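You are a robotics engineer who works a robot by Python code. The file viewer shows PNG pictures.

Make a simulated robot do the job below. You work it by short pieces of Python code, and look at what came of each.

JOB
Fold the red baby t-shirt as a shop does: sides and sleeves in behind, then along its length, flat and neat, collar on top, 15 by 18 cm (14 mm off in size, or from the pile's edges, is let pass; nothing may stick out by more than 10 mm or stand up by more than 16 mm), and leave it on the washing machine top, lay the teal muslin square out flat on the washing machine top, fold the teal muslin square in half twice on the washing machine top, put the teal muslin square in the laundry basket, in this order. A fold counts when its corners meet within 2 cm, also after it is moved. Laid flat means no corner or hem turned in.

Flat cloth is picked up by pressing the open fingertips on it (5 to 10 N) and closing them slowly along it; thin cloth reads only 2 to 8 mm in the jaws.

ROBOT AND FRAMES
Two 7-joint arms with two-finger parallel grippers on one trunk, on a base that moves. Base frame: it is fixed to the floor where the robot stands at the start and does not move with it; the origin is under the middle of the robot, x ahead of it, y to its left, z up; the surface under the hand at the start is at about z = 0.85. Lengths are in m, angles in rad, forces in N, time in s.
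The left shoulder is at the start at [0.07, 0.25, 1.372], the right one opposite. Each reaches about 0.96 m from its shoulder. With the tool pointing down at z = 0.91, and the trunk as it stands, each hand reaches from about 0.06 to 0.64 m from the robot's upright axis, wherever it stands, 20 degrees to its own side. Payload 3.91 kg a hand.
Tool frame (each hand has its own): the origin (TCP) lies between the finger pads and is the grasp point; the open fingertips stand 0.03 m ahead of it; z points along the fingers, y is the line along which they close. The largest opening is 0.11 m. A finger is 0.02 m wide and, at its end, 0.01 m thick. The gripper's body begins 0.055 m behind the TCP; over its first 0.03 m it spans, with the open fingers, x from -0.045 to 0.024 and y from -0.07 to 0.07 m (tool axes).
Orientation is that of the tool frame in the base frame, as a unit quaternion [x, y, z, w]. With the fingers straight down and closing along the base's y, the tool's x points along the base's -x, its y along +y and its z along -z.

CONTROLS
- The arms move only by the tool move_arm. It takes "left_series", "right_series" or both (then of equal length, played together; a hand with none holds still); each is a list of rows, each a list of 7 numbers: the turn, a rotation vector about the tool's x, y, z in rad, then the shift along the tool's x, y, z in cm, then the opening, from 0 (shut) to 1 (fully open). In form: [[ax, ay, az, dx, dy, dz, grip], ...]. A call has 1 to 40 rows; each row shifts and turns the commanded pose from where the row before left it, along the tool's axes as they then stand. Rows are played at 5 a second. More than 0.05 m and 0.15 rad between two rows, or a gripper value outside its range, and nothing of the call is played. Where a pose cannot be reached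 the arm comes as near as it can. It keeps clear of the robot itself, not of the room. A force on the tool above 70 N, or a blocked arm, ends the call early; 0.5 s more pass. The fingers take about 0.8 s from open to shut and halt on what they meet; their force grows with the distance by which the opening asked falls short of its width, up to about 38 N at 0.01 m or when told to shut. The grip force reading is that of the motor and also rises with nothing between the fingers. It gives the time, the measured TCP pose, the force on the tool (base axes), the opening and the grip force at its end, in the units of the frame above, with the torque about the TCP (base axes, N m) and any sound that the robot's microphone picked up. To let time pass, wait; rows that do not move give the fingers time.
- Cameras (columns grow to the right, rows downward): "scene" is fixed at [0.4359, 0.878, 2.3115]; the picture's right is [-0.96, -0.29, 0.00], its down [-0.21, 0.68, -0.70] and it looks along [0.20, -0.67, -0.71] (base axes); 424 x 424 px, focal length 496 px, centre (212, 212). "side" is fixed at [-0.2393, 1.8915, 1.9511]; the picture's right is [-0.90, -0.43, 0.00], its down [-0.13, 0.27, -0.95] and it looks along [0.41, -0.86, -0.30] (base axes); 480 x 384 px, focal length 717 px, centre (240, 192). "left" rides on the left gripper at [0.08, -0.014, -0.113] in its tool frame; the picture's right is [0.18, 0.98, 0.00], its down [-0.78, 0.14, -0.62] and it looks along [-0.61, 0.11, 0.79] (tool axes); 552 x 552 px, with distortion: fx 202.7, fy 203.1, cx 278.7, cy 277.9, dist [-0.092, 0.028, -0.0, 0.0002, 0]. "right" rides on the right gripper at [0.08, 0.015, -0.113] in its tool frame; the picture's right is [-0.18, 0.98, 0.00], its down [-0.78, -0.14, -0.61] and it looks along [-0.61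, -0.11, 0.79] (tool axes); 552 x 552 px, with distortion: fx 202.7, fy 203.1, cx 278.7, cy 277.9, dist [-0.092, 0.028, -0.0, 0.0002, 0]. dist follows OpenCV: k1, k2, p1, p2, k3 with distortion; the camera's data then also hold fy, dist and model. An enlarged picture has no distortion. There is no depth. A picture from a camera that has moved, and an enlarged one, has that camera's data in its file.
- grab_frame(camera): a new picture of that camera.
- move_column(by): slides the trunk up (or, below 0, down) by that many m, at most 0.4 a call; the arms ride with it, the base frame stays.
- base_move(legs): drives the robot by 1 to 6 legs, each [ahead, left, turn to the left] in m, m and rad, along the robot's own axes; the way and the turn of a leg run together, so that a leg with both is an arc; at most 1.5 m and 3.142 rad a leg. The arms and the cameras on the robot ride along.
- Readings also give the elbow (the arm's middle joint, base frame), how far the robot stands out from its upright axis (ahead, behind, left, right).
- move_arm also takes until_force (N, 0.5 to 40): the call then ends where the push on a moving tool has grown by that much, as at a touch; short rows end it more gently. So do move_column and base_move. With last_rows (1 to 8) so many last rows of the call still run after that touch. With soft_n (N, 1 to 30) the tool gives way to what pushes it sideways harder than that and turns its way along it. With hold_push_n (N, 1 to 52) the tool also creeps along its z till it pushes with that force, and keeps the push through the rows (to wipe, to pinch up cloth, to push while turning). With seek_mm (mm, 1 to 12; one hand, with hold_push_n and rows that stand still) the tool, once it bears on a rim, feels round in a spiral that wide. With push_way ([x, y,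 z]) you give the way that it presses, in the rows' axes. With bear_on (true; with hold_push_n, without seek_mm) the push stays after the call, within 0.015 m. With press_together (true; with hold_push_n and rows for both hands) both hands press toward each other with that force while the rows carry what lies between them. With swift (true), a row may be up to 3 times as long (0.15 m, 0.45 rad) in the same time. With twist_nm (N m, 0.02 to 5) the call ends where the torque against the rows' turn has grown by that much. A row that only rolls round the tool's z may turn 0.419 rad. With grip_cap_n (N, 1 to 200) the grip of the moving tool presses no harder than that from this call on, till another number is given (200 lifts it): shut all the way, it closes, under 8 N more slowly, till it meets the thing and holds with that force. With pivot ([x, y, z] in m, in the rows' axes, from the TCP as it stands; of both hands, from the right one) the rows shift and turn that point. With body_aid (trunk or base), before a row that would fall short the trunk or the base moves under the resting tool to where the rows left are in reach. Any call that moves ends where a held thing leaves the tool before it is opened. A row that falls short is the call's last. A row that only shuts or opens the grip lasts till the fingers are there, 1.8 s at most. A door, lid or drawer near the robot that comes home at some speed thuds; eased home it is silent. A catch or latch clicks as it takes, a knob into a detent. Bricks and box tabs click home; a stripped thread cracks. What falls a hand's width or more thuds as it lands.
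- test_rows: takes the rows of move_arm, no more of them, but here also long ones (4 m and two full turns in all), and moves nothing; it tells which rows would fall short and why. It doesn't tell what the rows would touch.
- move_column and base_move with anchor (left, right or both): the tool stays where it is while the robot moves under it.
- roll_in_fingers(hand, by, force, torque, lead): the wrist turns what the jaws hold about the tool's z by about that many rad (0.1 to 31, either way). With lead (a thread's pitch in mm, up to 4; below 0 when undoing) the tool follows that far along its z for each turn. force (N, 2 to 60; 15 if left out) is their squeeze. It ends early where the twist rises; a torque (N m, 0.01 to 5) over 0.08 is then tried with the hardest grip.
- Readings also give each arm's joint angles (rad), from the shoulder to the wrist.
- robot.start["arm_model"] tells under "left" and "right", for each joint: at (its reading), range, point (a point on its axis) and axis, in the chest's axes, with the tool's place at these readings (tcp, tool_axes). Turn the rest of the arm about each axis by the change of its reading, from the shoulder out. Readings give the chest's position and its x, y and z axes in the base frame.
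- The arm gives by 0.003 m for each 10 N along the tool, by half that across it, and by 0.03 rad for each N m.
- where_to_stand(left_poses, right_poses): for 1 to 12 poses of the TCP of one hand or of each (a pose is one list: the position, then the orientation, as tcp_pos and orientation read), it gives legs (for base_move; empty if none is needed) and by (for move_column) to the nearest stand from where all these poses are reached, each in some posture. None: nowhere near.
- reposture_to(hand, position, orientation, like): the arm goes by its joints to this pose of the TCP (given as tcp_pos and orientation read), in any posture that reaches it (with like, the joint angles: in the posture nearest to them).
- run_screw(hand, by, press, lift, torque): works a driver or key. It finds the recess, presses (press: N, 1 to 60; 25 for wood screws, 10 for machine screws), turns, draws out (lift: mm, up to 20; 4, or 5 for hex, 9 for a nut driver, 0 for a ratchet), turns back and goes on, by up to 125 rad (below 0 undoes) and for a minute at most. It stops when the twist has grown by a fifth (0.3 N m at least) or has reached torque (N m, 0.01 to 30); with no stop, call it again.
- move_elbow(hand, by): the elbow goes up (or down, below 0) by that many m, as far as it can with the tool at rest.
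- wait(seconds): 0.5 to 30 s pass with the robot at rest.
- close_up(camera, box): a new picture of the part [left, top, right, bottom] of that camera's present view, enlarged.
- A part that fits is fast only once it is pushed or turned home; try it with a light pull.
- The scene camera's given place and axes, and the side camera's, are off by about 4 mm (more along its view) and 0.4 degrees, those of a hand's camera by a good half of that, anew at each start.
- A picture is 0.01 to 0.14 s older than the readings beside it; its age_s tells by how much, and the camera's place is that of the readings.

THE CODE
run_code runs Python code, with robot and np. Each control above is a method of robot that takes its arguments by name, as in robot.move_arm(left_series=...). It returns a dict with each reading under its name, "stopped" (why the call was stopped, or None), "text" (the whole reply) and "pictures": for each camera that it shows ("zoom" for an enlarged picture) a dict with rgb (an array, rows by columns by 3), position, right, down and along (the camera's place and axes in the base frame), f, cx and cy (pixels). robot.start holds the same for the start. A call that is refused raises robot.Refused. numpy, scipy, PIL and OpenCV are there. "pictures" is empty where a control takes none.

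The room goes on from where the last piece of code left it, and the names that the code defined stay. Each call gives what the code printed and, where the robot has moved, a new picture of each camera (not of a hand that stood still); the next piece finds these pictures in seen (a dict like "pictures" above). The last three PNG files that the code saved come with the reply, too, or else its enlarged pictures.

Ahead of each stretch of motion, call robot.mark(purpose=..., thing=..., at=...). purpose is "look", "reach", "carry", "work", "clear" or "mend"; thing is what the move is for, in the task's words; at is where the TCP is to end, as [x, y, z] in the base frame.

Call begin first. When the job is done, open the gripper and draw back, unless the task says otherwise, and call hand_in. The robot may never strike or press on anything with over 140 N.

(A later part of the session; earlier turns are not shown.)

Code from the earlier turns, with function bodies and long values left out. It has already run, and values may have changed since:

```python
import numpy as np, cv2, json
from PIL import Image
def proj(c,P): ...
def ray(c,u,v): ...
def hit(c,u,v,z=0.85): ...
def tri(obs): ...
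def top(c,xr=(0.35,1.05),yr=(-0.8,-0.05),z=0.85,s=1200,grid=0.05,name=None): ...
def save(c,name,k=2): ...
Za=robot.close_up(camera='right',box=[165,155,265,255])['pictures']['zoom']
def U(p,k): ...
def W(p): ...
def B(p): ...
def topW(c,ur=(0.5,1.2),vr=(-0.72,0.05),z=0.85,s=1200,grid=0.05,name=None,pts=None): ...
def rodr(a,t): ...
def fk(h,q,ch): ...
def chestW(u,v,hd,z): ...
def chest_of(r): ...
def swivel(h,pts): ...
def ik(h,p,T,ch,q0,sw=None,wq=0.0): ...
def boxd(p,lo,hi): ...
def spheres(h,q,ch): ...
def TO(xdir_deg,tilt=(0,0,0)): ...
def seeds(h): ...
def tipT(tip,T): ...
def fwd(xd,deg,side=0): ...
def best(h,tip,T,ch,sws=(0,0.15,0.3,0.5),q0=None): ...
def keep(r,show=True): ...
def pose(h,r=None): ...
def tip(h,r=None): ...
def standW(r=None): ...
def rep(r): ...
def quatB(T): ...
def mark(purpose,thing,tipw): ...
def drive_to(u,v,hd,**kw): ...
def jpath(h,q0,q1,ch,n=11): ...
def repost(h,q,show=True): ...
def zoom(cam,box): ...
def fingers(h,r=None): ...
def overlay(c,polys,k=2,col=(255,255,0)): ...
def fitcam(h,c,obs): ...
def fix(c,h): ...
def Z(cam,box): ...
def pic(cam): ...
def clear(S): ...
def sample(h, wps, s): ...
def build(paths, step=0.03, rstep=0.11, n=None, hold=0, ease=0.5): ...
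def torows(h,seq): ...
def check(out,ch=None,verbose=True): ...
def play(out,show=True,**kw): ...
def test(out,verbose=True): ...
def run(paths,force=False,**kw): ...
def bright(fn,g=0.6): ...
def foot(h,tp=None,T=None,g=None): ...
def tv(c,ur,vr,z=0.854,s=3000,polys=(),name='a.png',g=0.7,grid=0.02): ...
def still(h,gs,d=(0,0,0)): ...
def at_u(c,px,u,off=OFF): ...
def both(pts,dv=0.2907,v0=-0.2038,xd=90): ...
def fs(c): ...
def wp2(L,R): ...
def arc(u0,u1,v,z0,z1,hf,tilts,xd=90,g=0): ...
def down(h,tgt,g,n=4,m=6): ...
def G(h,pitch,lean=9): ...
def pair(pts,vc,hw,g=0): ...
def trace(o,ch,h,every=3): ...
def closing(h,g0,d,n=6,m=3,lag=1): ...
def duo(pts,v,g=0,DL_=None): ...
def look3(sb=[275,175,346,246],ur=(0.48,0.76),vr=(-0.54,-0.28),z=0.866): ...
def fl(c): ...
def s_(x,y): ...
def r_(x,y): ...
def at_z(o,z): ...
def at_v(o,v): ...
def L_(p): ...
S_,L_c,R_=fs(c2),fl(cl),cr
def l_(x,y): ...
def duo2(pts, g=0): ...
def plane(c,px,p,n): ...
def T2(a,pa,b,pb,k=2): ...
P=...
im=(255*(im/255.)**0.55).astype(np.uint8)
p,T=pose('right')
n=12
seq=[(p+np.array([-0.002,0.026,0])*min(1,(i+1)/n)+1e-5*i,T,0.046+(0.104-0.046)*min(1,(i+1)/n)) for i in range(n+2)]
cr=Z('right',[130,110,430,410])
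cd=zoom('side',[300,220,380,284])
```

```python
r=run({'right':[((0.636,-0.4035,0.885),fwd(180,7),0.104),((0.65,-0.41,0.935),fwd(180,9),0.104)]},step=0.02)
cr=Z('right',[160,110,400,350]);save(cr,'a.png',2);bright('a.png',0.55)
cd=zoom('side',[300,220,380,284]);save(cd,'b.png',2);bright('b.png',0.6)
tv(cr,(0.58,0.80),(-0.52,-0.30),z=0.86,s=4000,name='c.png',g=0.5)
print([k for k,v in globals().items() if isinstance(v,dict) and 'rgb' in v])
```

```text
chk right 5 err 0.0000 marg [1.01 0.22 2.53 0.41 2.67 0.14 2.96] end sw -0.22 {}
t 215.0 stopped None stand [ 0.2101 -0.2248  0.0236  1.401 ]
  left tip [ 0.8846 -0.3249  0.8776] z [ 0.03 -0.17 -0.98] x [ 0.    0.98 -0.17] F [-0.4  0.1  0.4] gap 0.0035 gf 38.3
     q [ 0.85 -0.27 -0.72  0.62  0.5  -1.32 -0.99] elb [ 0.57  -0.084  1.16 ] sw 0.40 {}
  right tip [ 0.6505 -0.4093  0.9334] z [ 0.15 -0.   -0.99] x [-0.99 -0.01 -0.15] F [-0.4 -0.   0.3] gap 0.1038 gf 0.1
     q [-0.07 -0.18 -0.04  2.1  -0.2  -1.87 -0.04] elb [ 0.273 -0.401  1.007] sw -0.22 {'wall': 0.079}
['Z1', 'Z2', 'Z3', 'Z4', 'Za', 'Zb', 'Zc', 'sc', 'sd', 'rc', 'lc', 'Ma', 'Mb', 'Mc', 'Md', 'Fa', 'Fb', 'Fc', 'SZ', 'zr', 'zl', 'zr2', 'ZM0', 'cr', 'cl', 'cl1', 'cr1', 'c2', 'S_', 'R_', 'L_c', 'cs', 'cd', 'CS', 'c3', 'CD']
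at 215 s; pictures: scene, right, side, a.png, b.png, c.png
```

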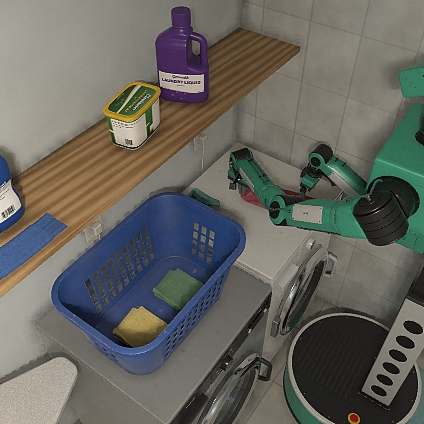

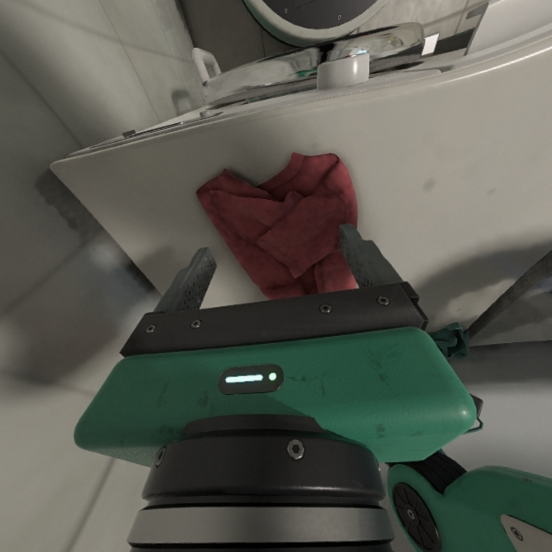

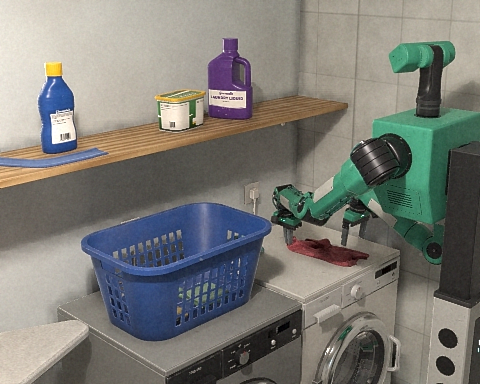

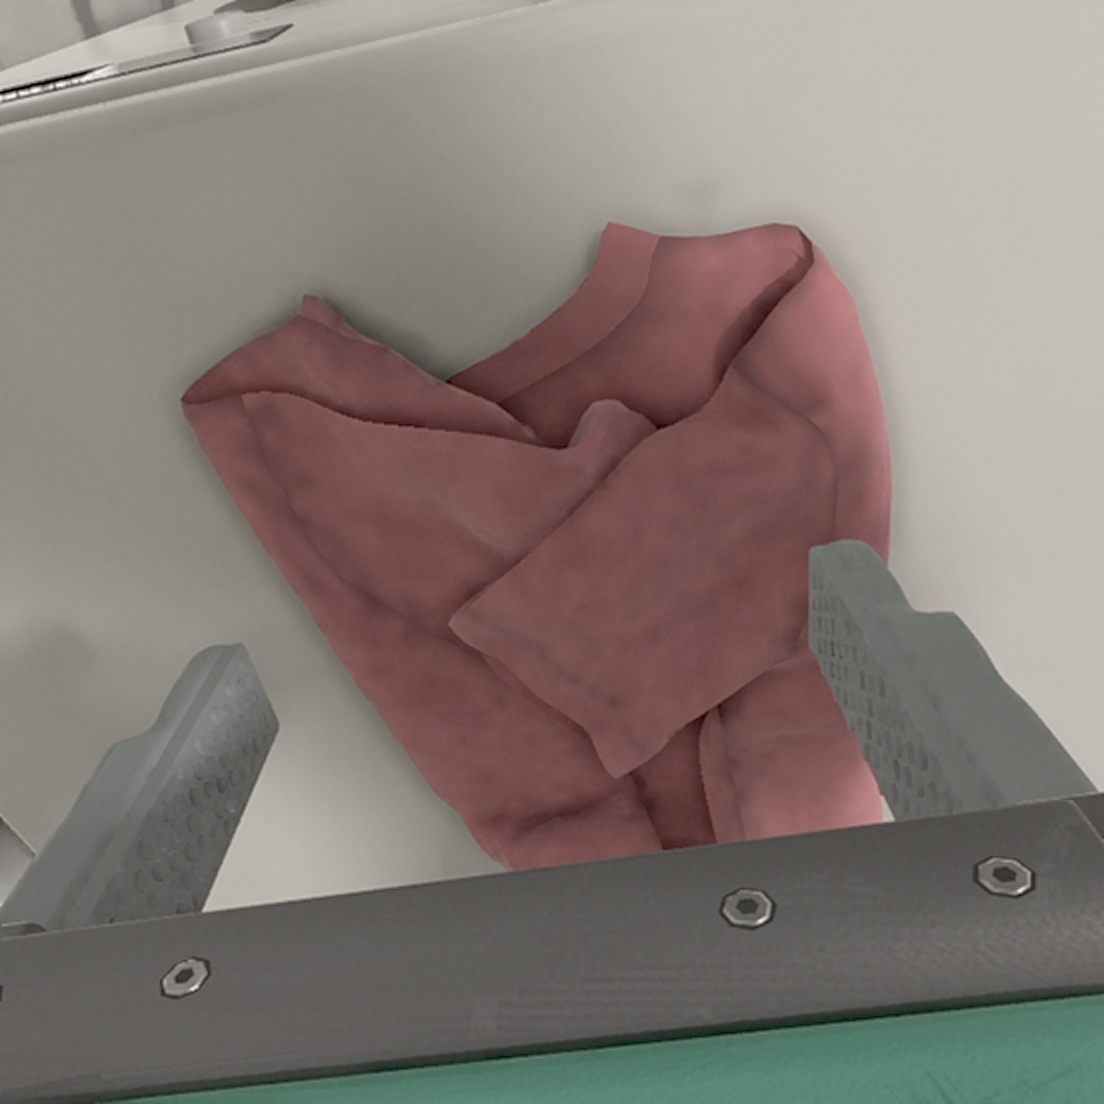

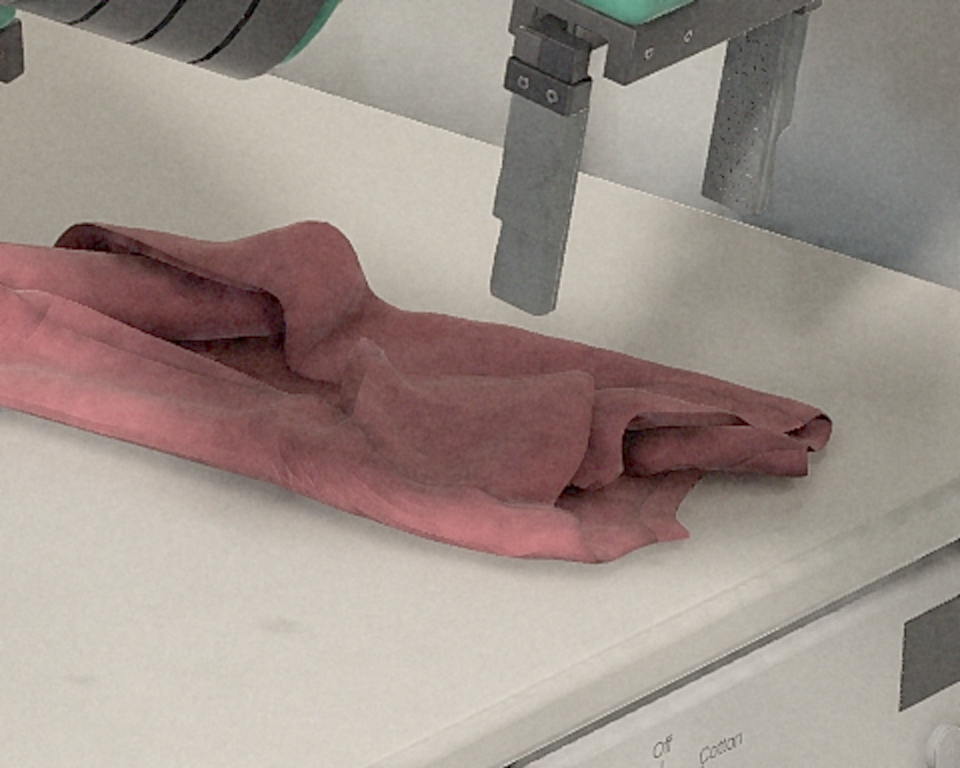

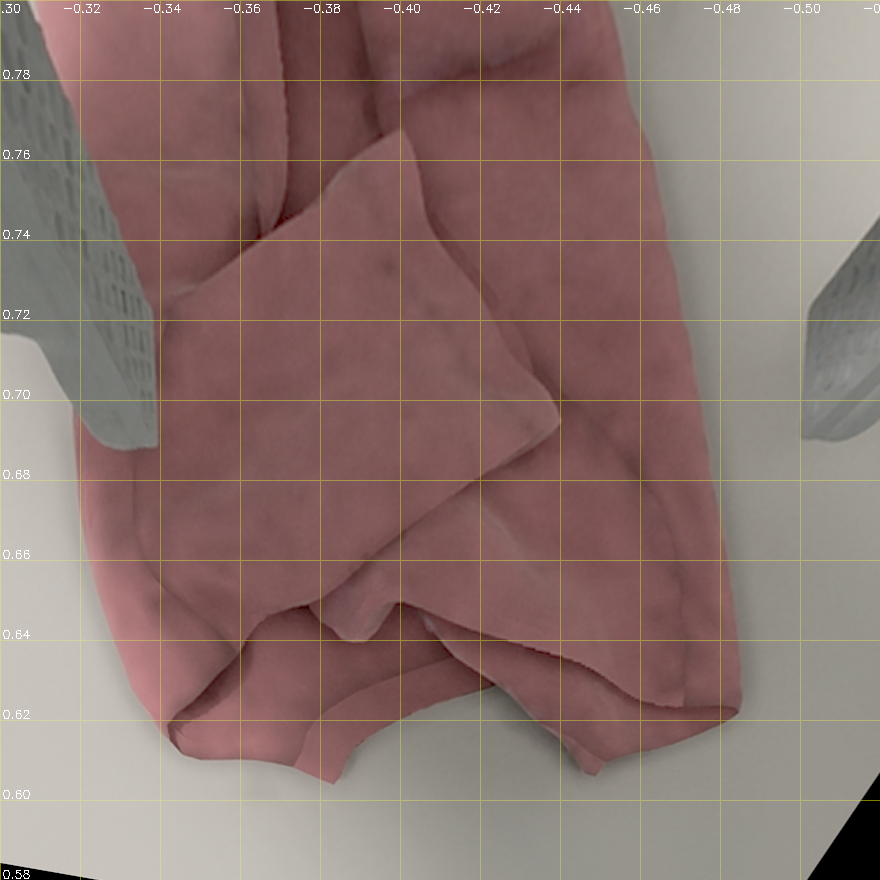

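```python
names=['Z1','Z2','Z3','Z4','Za','Zb','Zc','sc','sd','rc','lc','Ma','Mb','Mc','Md','Fa','Fb','Fc','SZ','zr','zl','zr2','ZM0','cl1','cr1','c2','S_','R_','L_c']
tiles=[]
for n in names:
    im=cv2.resize(globals()[n]['rgb'],(240,240),interpolation=cv2.INTER_AREA).copy();cv2.putText(im,n,(4,20),0,0.7,(255,255,0),2);tiles.append(im)
while len(tiles)%6: tiles.append(np.zeros((240,240,3),np.uint8))
Image.fromarray(np.vstack([np.hstack(tiles[i:i+6]) for i in range(0,len(tiles),6)])).save('a.png')
import os;print([f for f in os.listdir('.') if f.endswith('.png')]); print(os.getcwd())
```

```text
['a.png', 'c.png', 't3.png', 't2.png', 't1.png', 'b.png']
/workdir/runs/start0
at 215 s; pictures: a.png
```

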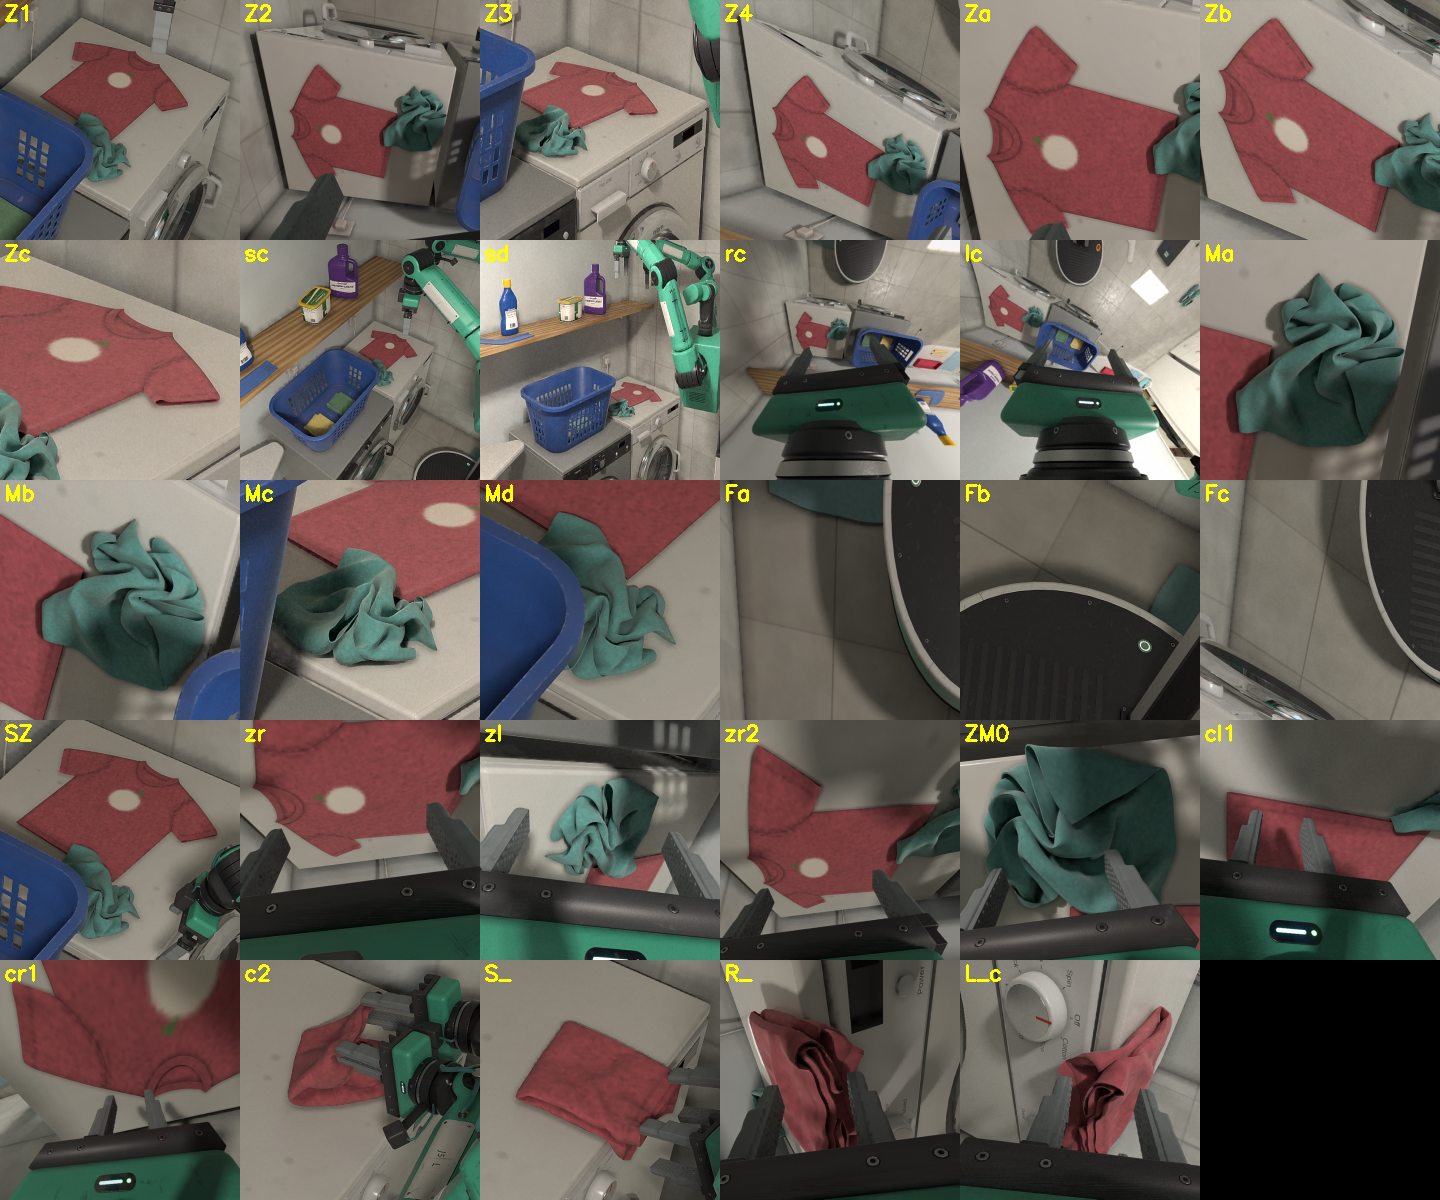

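```python
tv(Za,(0.62,1.12),(-0.60,-0.16),z=0.853,s=2300,name='a.png',g=0.6)
tv(fs(S_),(0.52,0.80),(-0.52,-0.28),z=0.862,s=3500,name='b.png',g=0.6)
save(R_,'c.png',2)
```

```text
at 215 s; pictures: a.png, b.png, c.png
```

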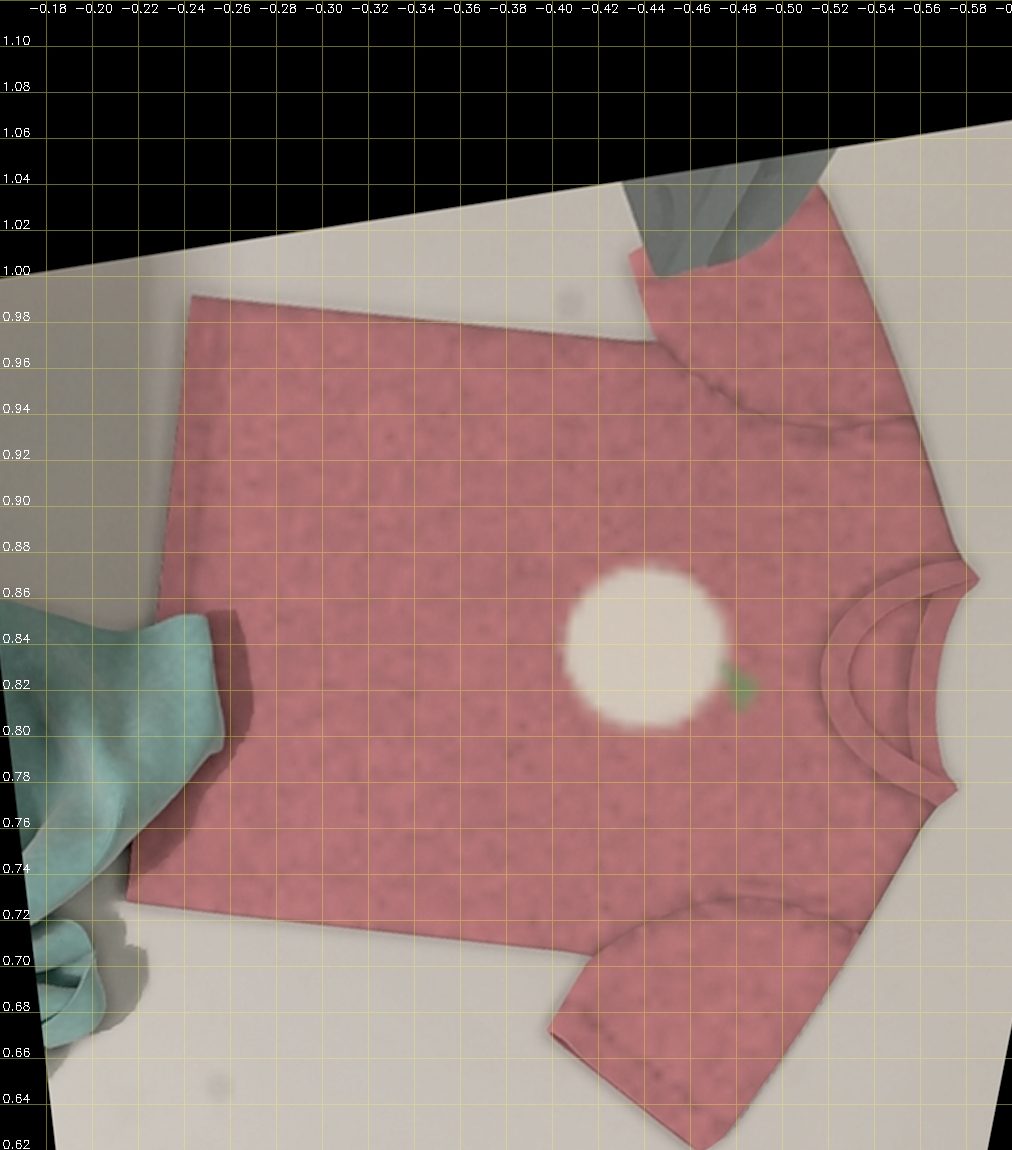

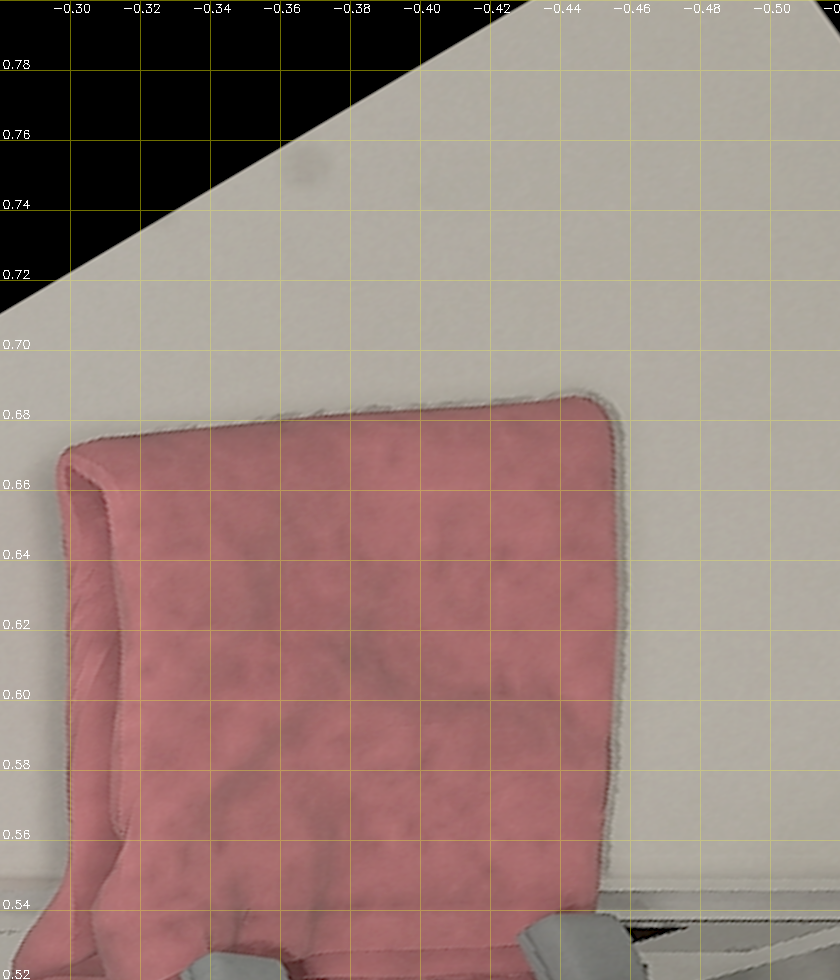

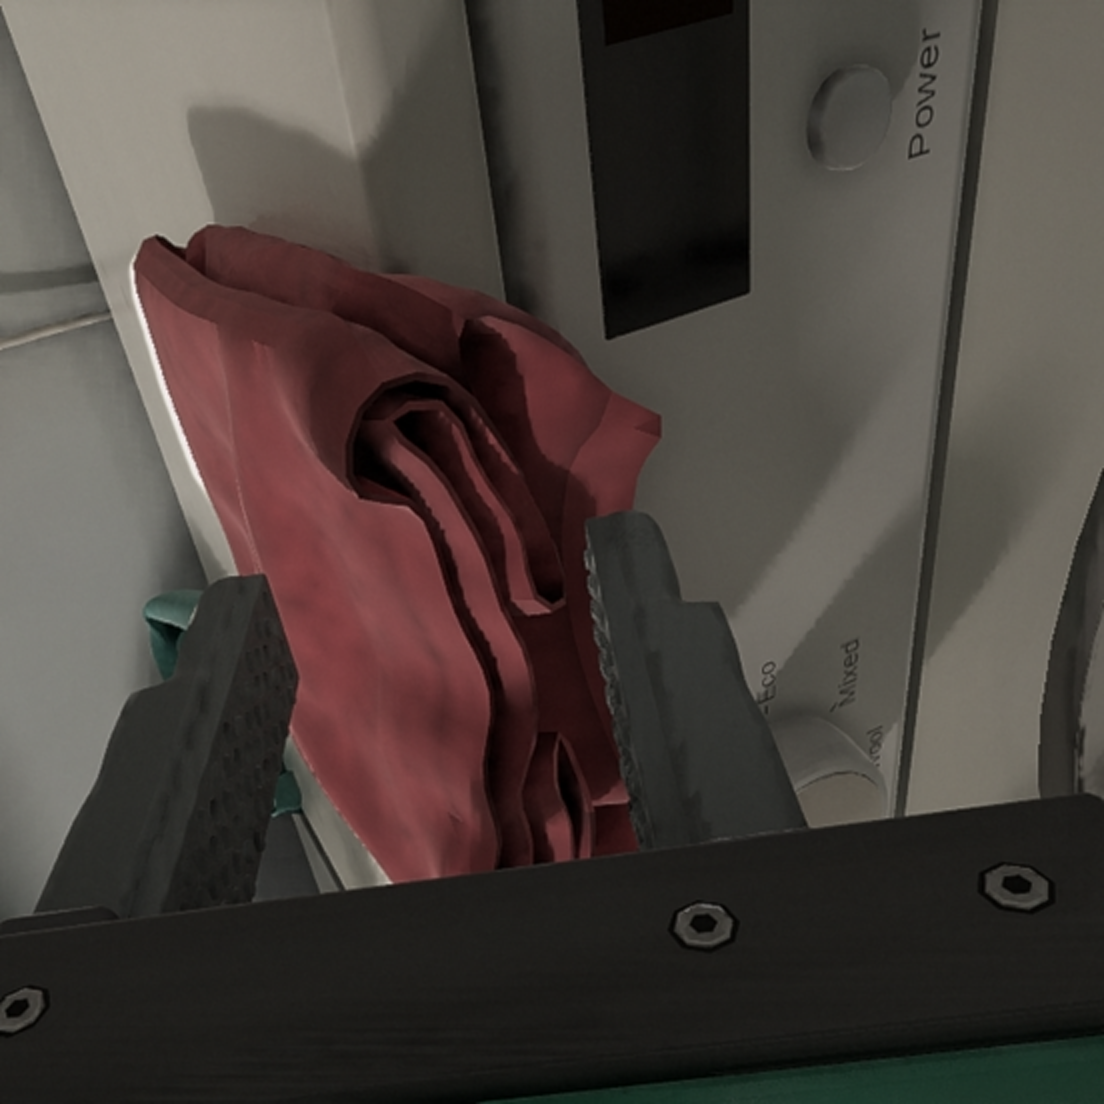

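```python
CD=fs(cd)
for n,pr,pd in [('Lcuff_up',(450,622),(590,373)),('Lcuff_lo',(620,778),(365,340)),('wrinkle',(605,402),(610,485)),('wr2',(570,448),(635,418)),('Lseam',(735,365),(557,505)),('Rseam',(245,395),(790,410)),('Rtip',(305,296),(807,473)),('Ltip',(610,222),(688,538)),('Rsh',(183,400),(830,425)),('Lsh',(800,230),(605,560))]:
    print(n,T2(cr,pr,CD,pd))
c4=zoom('side',[322,238,374,280]);save(c4,'a.png',2);bright('a.png',0.55)
c5=Z('right',[235,170,365,300]);save(c5,'b.png',2);bright('b.png',0.45)
c6=Z('left',[0,190,180,370]);save(c6,'c.png',2);bright('c.png',0.5)
```

```text
Lcuff_up (array([ 0.6839, -0.437 ,  0.8719]), 3.7)
Lcuff_lo (array([ 0.7468, -0.3985,  0.8772]), 3.9)
wrinkle (array([ 0.6392, -0.3889,  0.8595]), 2.5)
wr2 (array([ 0.6379, -0.3981,  0.8807]), 3.6)
Lseam (array([ 0.6364, -0.3586,  0.8619]), 0.1)
Rseam (array([ 0.6222, -0.4667,  0.8667]), 1.8)
Rtip (array([ 0.6066, -0.4509,  0.8543]), 3.1)
Ltip (array([ 0.6046, -0.3833,  0.8531]), 3.0)
Rsh (array([ 0.6226, -0.4869,  0.8556]), 2.8)
Lsh (array([ 0.6108, -0.3453,  0.8563]), 5.7)
at 215 s; pictures: a.png, b.png, c.png
```

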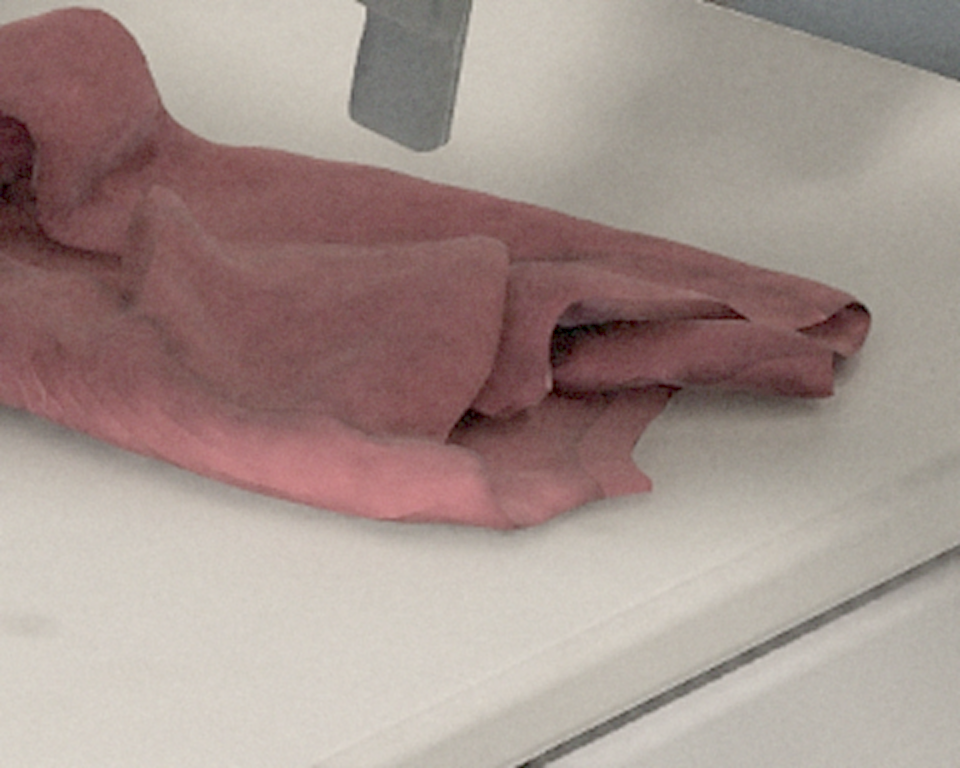

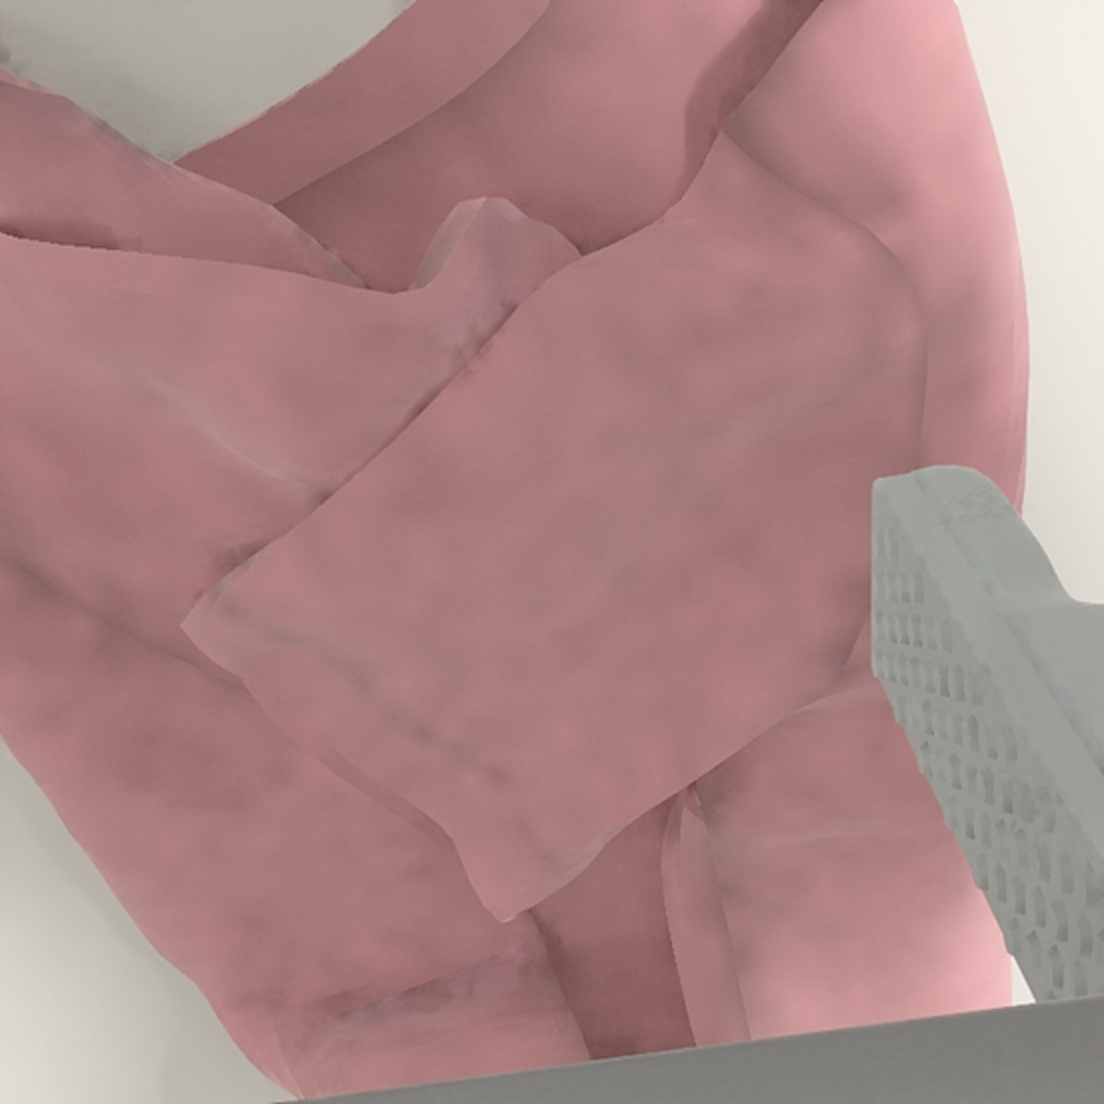

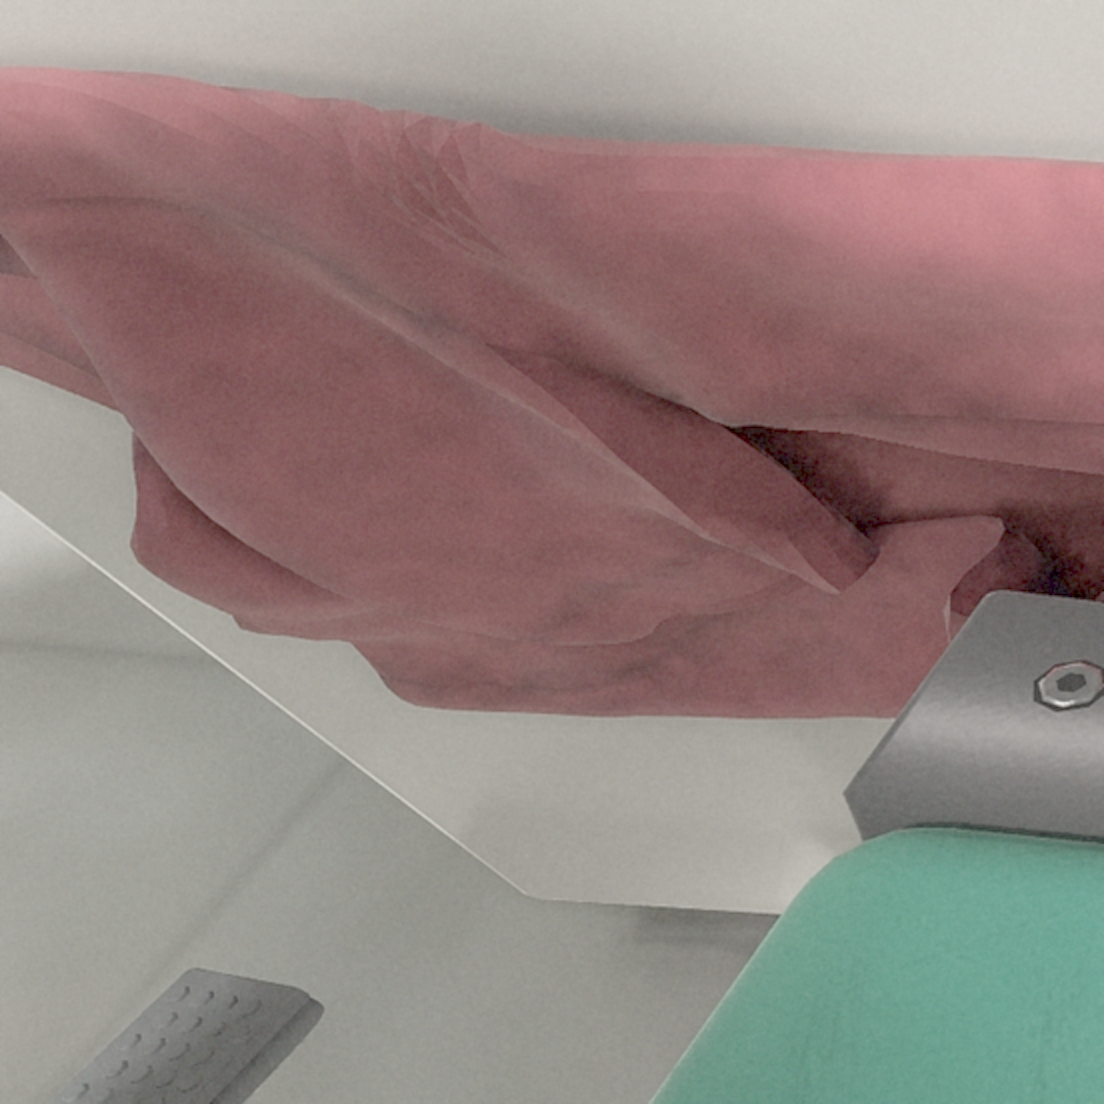

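```python
def two(a,b,z,pitch):
    # finger centres a (right/far) and b (left/near) -> tip, T, gap
    a=np.array(a);b=np.array(b);d=b-a;xd=np.degrees(np.arctan2(d[1],d[0]))%360+90
    return (np.r_[(a+b)/2,z],fwd(xd,pitch),np.linalg.norm(d)-0.01)
A0=(0.678,-0.424);B0=(0.617,-0.376)
w=two(A0,B0,0.864,4.5);print(w[0],w[2])
mark('mend','red baby t-shirt',w[0])
r=run({'right':[(w[0]+[0,0,0.045],two(A0,B0,0,7)[1],w[2]),w]},step=0.02,rstep=0.13)
r=play({'right':still('right',[w[2]]*6)},hold_push_n=6)
print(r['text'][-900:])
cr=Z('right',[150,120,410,380]);save(cr,'a.png',2);bright('a.png',0.55)
cd=zoom('side',[318,230,378,278]);save(cd,'b.png',2);bright('b.png',0.6)
```

```text
[ 0.6475 -0.4     0.864 ] 0.06762087348130015
 chk right 11 err 0.0000 marg [1.09 0.25 2.32 0.42 2.69 0.12 2.39] end sw 0.11 {'wall': 0.045}
t 217.8 stopped None stand [ 0.2101 -0.2248  0.0236  1.401 ]
  left tip [ 0.8846 -0.325   0.8775] z [ 0.03 -0.17 -0.98] x [ 0.    0.98 -0.17] F [-0.3 -0.   0.2] gap 0.0035 gf 37.4
     q [ 0.85 -0.27 -0.72  0.62  0.5  -1.32 -0.99] elb [ 0.57  -0.084  1.16 ] sw 0.41 {}
  right tip [ 0.6475 -0.4001  0.8636] z [ 0.08  0.   -1.  ] x [-0.62 -0.78 -0.05] F [-0.4  0.3  0.7] gap 0.0676 gf 0.0
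     q [-0.06  0.1  -0.25  1.93  0.06 -1.77 -0.6 ] elb [ 0.282 -0.508  1.003] sw 0.12 {'wall': 0.042}
t 219.4 stopped None stand [ 0.2101 -0.2248  0.0236  1.401 ]
  left tip [ 0.8845 -0.3249  0.8774] z [ 0.03 -0.17 -0.98] x [ 0.    0.98 -0.17] F [-0.3  0.2  0.4] gap 0.0035 gf 37.8
     q [ 0.85 -0.27 -0.72  0.62  0.5  -1.32 -0.99] elb [ 0.571 -0.084  1.16 ] sw 0.41 {}
  right tip [ 0.6477 -0.4     0.86  ] z [ 0.08  0.   -1.  ] x [-0.62 -0.79 -0.05] F [-0.   0.4  5.2] gap 0.0676 gf 0.1
     q [-0.06  0.1  -0.25  1.92  0.07 -1.76 -0.6 ] elb [ 0.282 -0.508  1.003] sw 0.12 {'wall': 0.042, 'top': 0.079}
: [-0.27, 0.25, 0.35]
left_moment: [-0.06, -0.08, 0.01]
left_finger_gap: 0.0035
left_grip_force: 37.8
left_joint angles: [0.848, -0.271, -0.719, 0.621, 0.501, -1.321, -0.99]
left_elbow: [0.5128, -0.2651, 1.1599]
right_tcp_pos: [0.4799, -0.5884, 0.8899]
right_orientation: [-0.282, 0.959, -0.021, 0.033]
right_wrist_force: [0.1, 0.4, 5.2]
right_mean force: [-0.49, 0.26, 3.71]
right_moment: [0.05, 0.02, 0.0]
right_finger_gap: 0.0676
right_grip_force: 0.1
right_joint angles: [-0.056, 0.105, -0.253, 1.92, 0.068, -1.759, -0.6]
right_elbow: [0.101, -0.572, 1.003]
right joints allow a turn about the tool's z of: [0.873, -3.84]
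trunk travel left (down, up): [-0.836, 0.104]
robot x, y, heading: [0.1255, -0.281, -0.308]
stands out: [0.73, 0.29, 0.32, 0.36]
chest position: [0.1274, -0.2809, 1.401]
chest axes: [[0.9533, -0.302, -0.0029], [0.302, 0.9533, 0.0008], [0.0025, -0.0016, 1.0]]
stops so far: 1
at 219 s; pictures: scene, right, side, a.png, b.png
```

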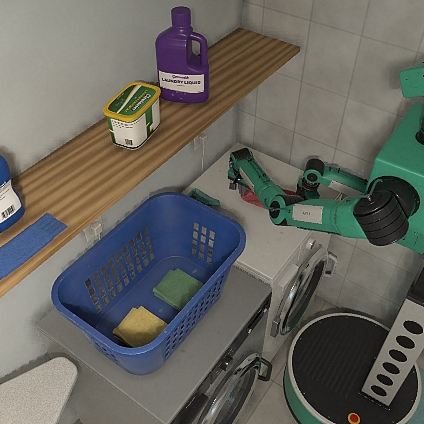

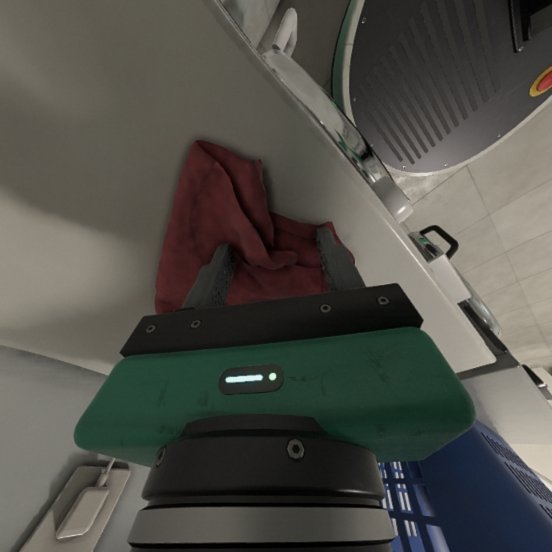

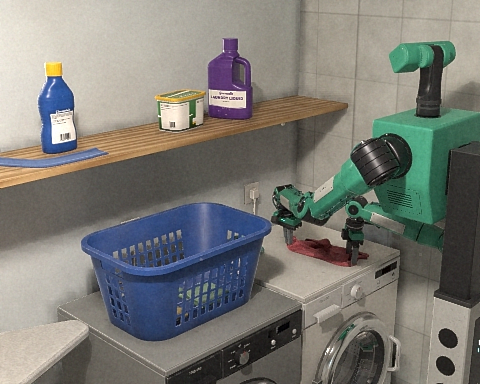

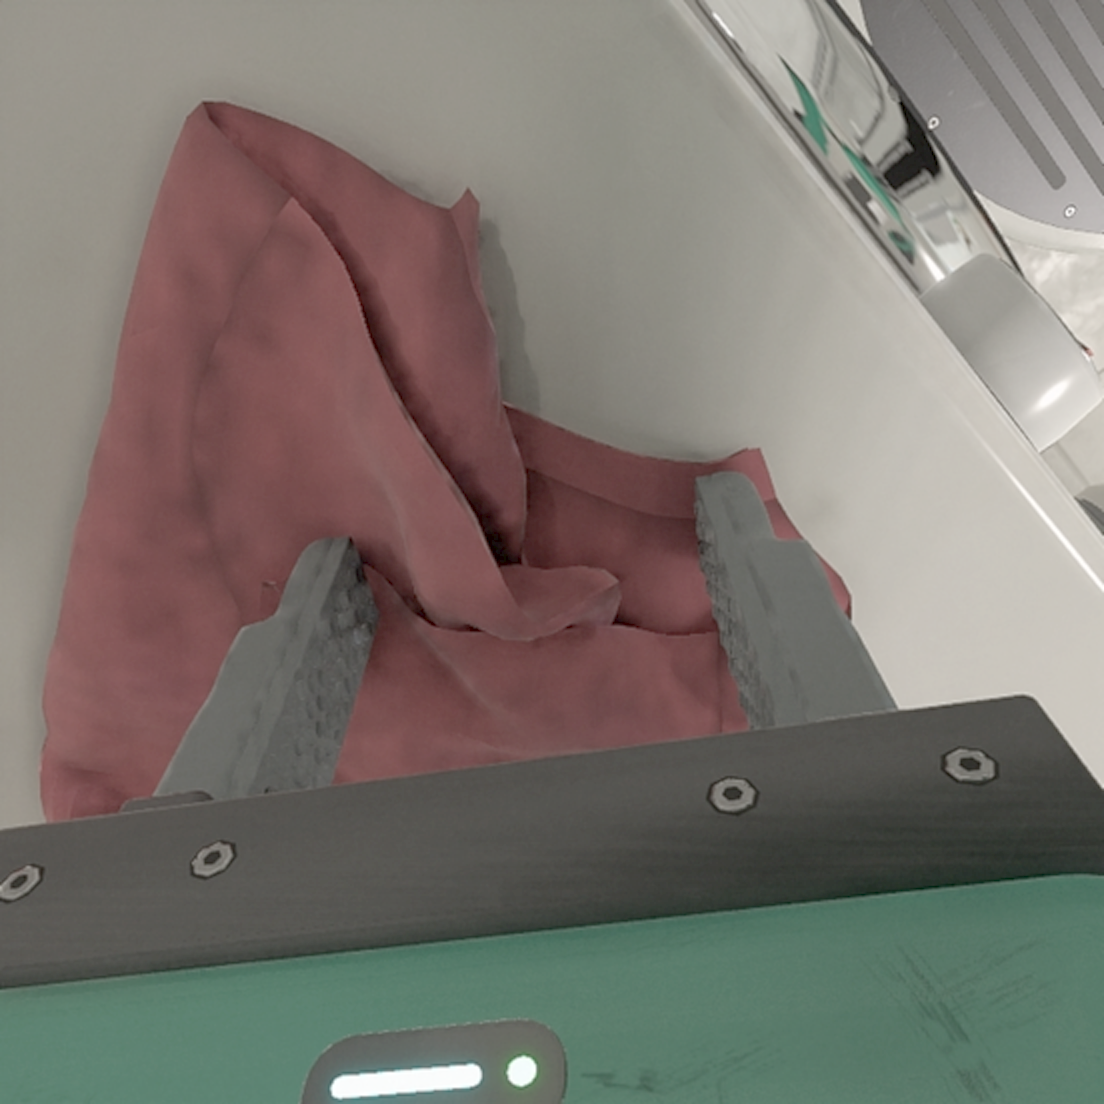

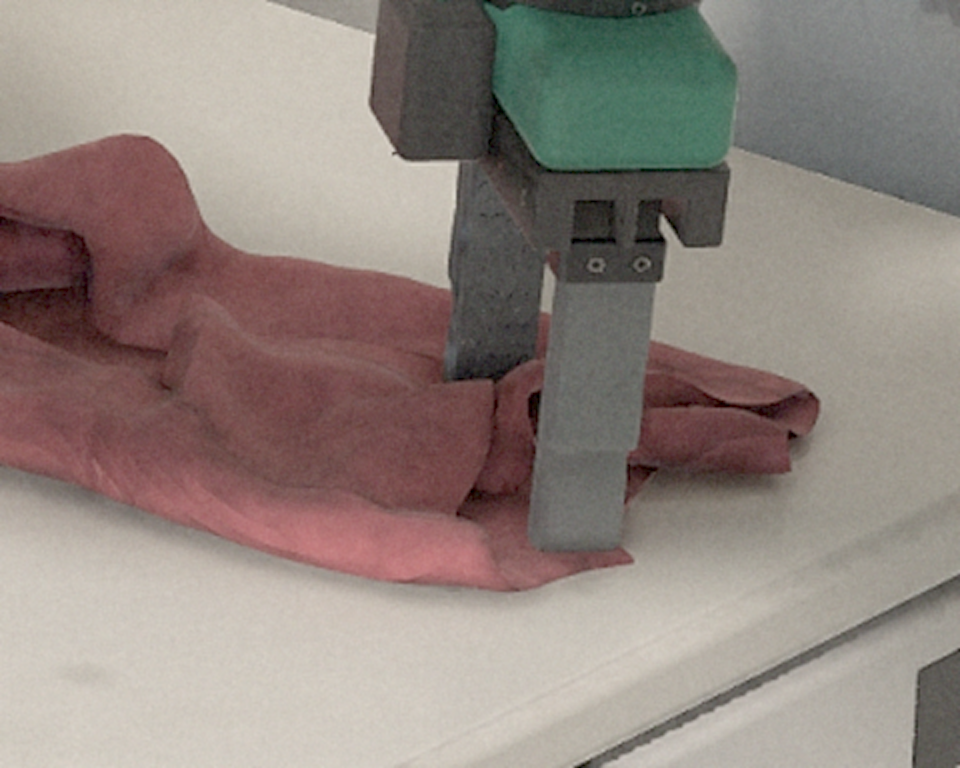

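```python
z0=tip('right')[2];n=8;seq=[]
for i in range(n+2):
    a=min(1,(i+1)/n);w=two(A0,np.array(B0)+a*np.array([0.001,0.025]),z0,4.5);seq.append((tipT(w[0]+1e-5*i,w[1]),w[1],w[2]))
r=play({'right':seq},hold_push_n=5)
cr=Z('right',[150,120,410,380]);save(cr,'a.png',2);bright('a.png',0.55)
cd=zoom('side',[318,230,378,278]);save(cd,'b.png',2);bright('b.png',0.6)
```

```text
t 221.6 stopped None stand [ 0.2101 -0.2248  0.0236  1.401 ]
  left tip [ 0.8846 -0.325   0.8777] z [ 0.03 -0.17 -0.98] x [ 0.    0.98 -0.17] F [-0.3  0.1  0.6] gap 0.0035 gf 37.6
     q [ 0.85 -0.27 -0.72  0.62  0.5  -1.32 -0.99] elb [ 0.571 -0.084  1.16 ] sw 0.41 {}
  right tip [ 0.6483 -0.3879  0.8603] z [ 0.08 -0.01 -1.  ] x [-0.77 -0.64 -0.06] F [-0.7 -0.8  5.9] gap 0.0841 gf 0.1
     q [-0.06  0.03 -0.23  1.91 -0.01 -1.77 -0.44] elb [ 0.279 -0.477  1.001] sw 0.02 {'wall': 0.072, 'top': 0.08}
at 222 s; pictures: scene, right, side, a.png, b.png
```

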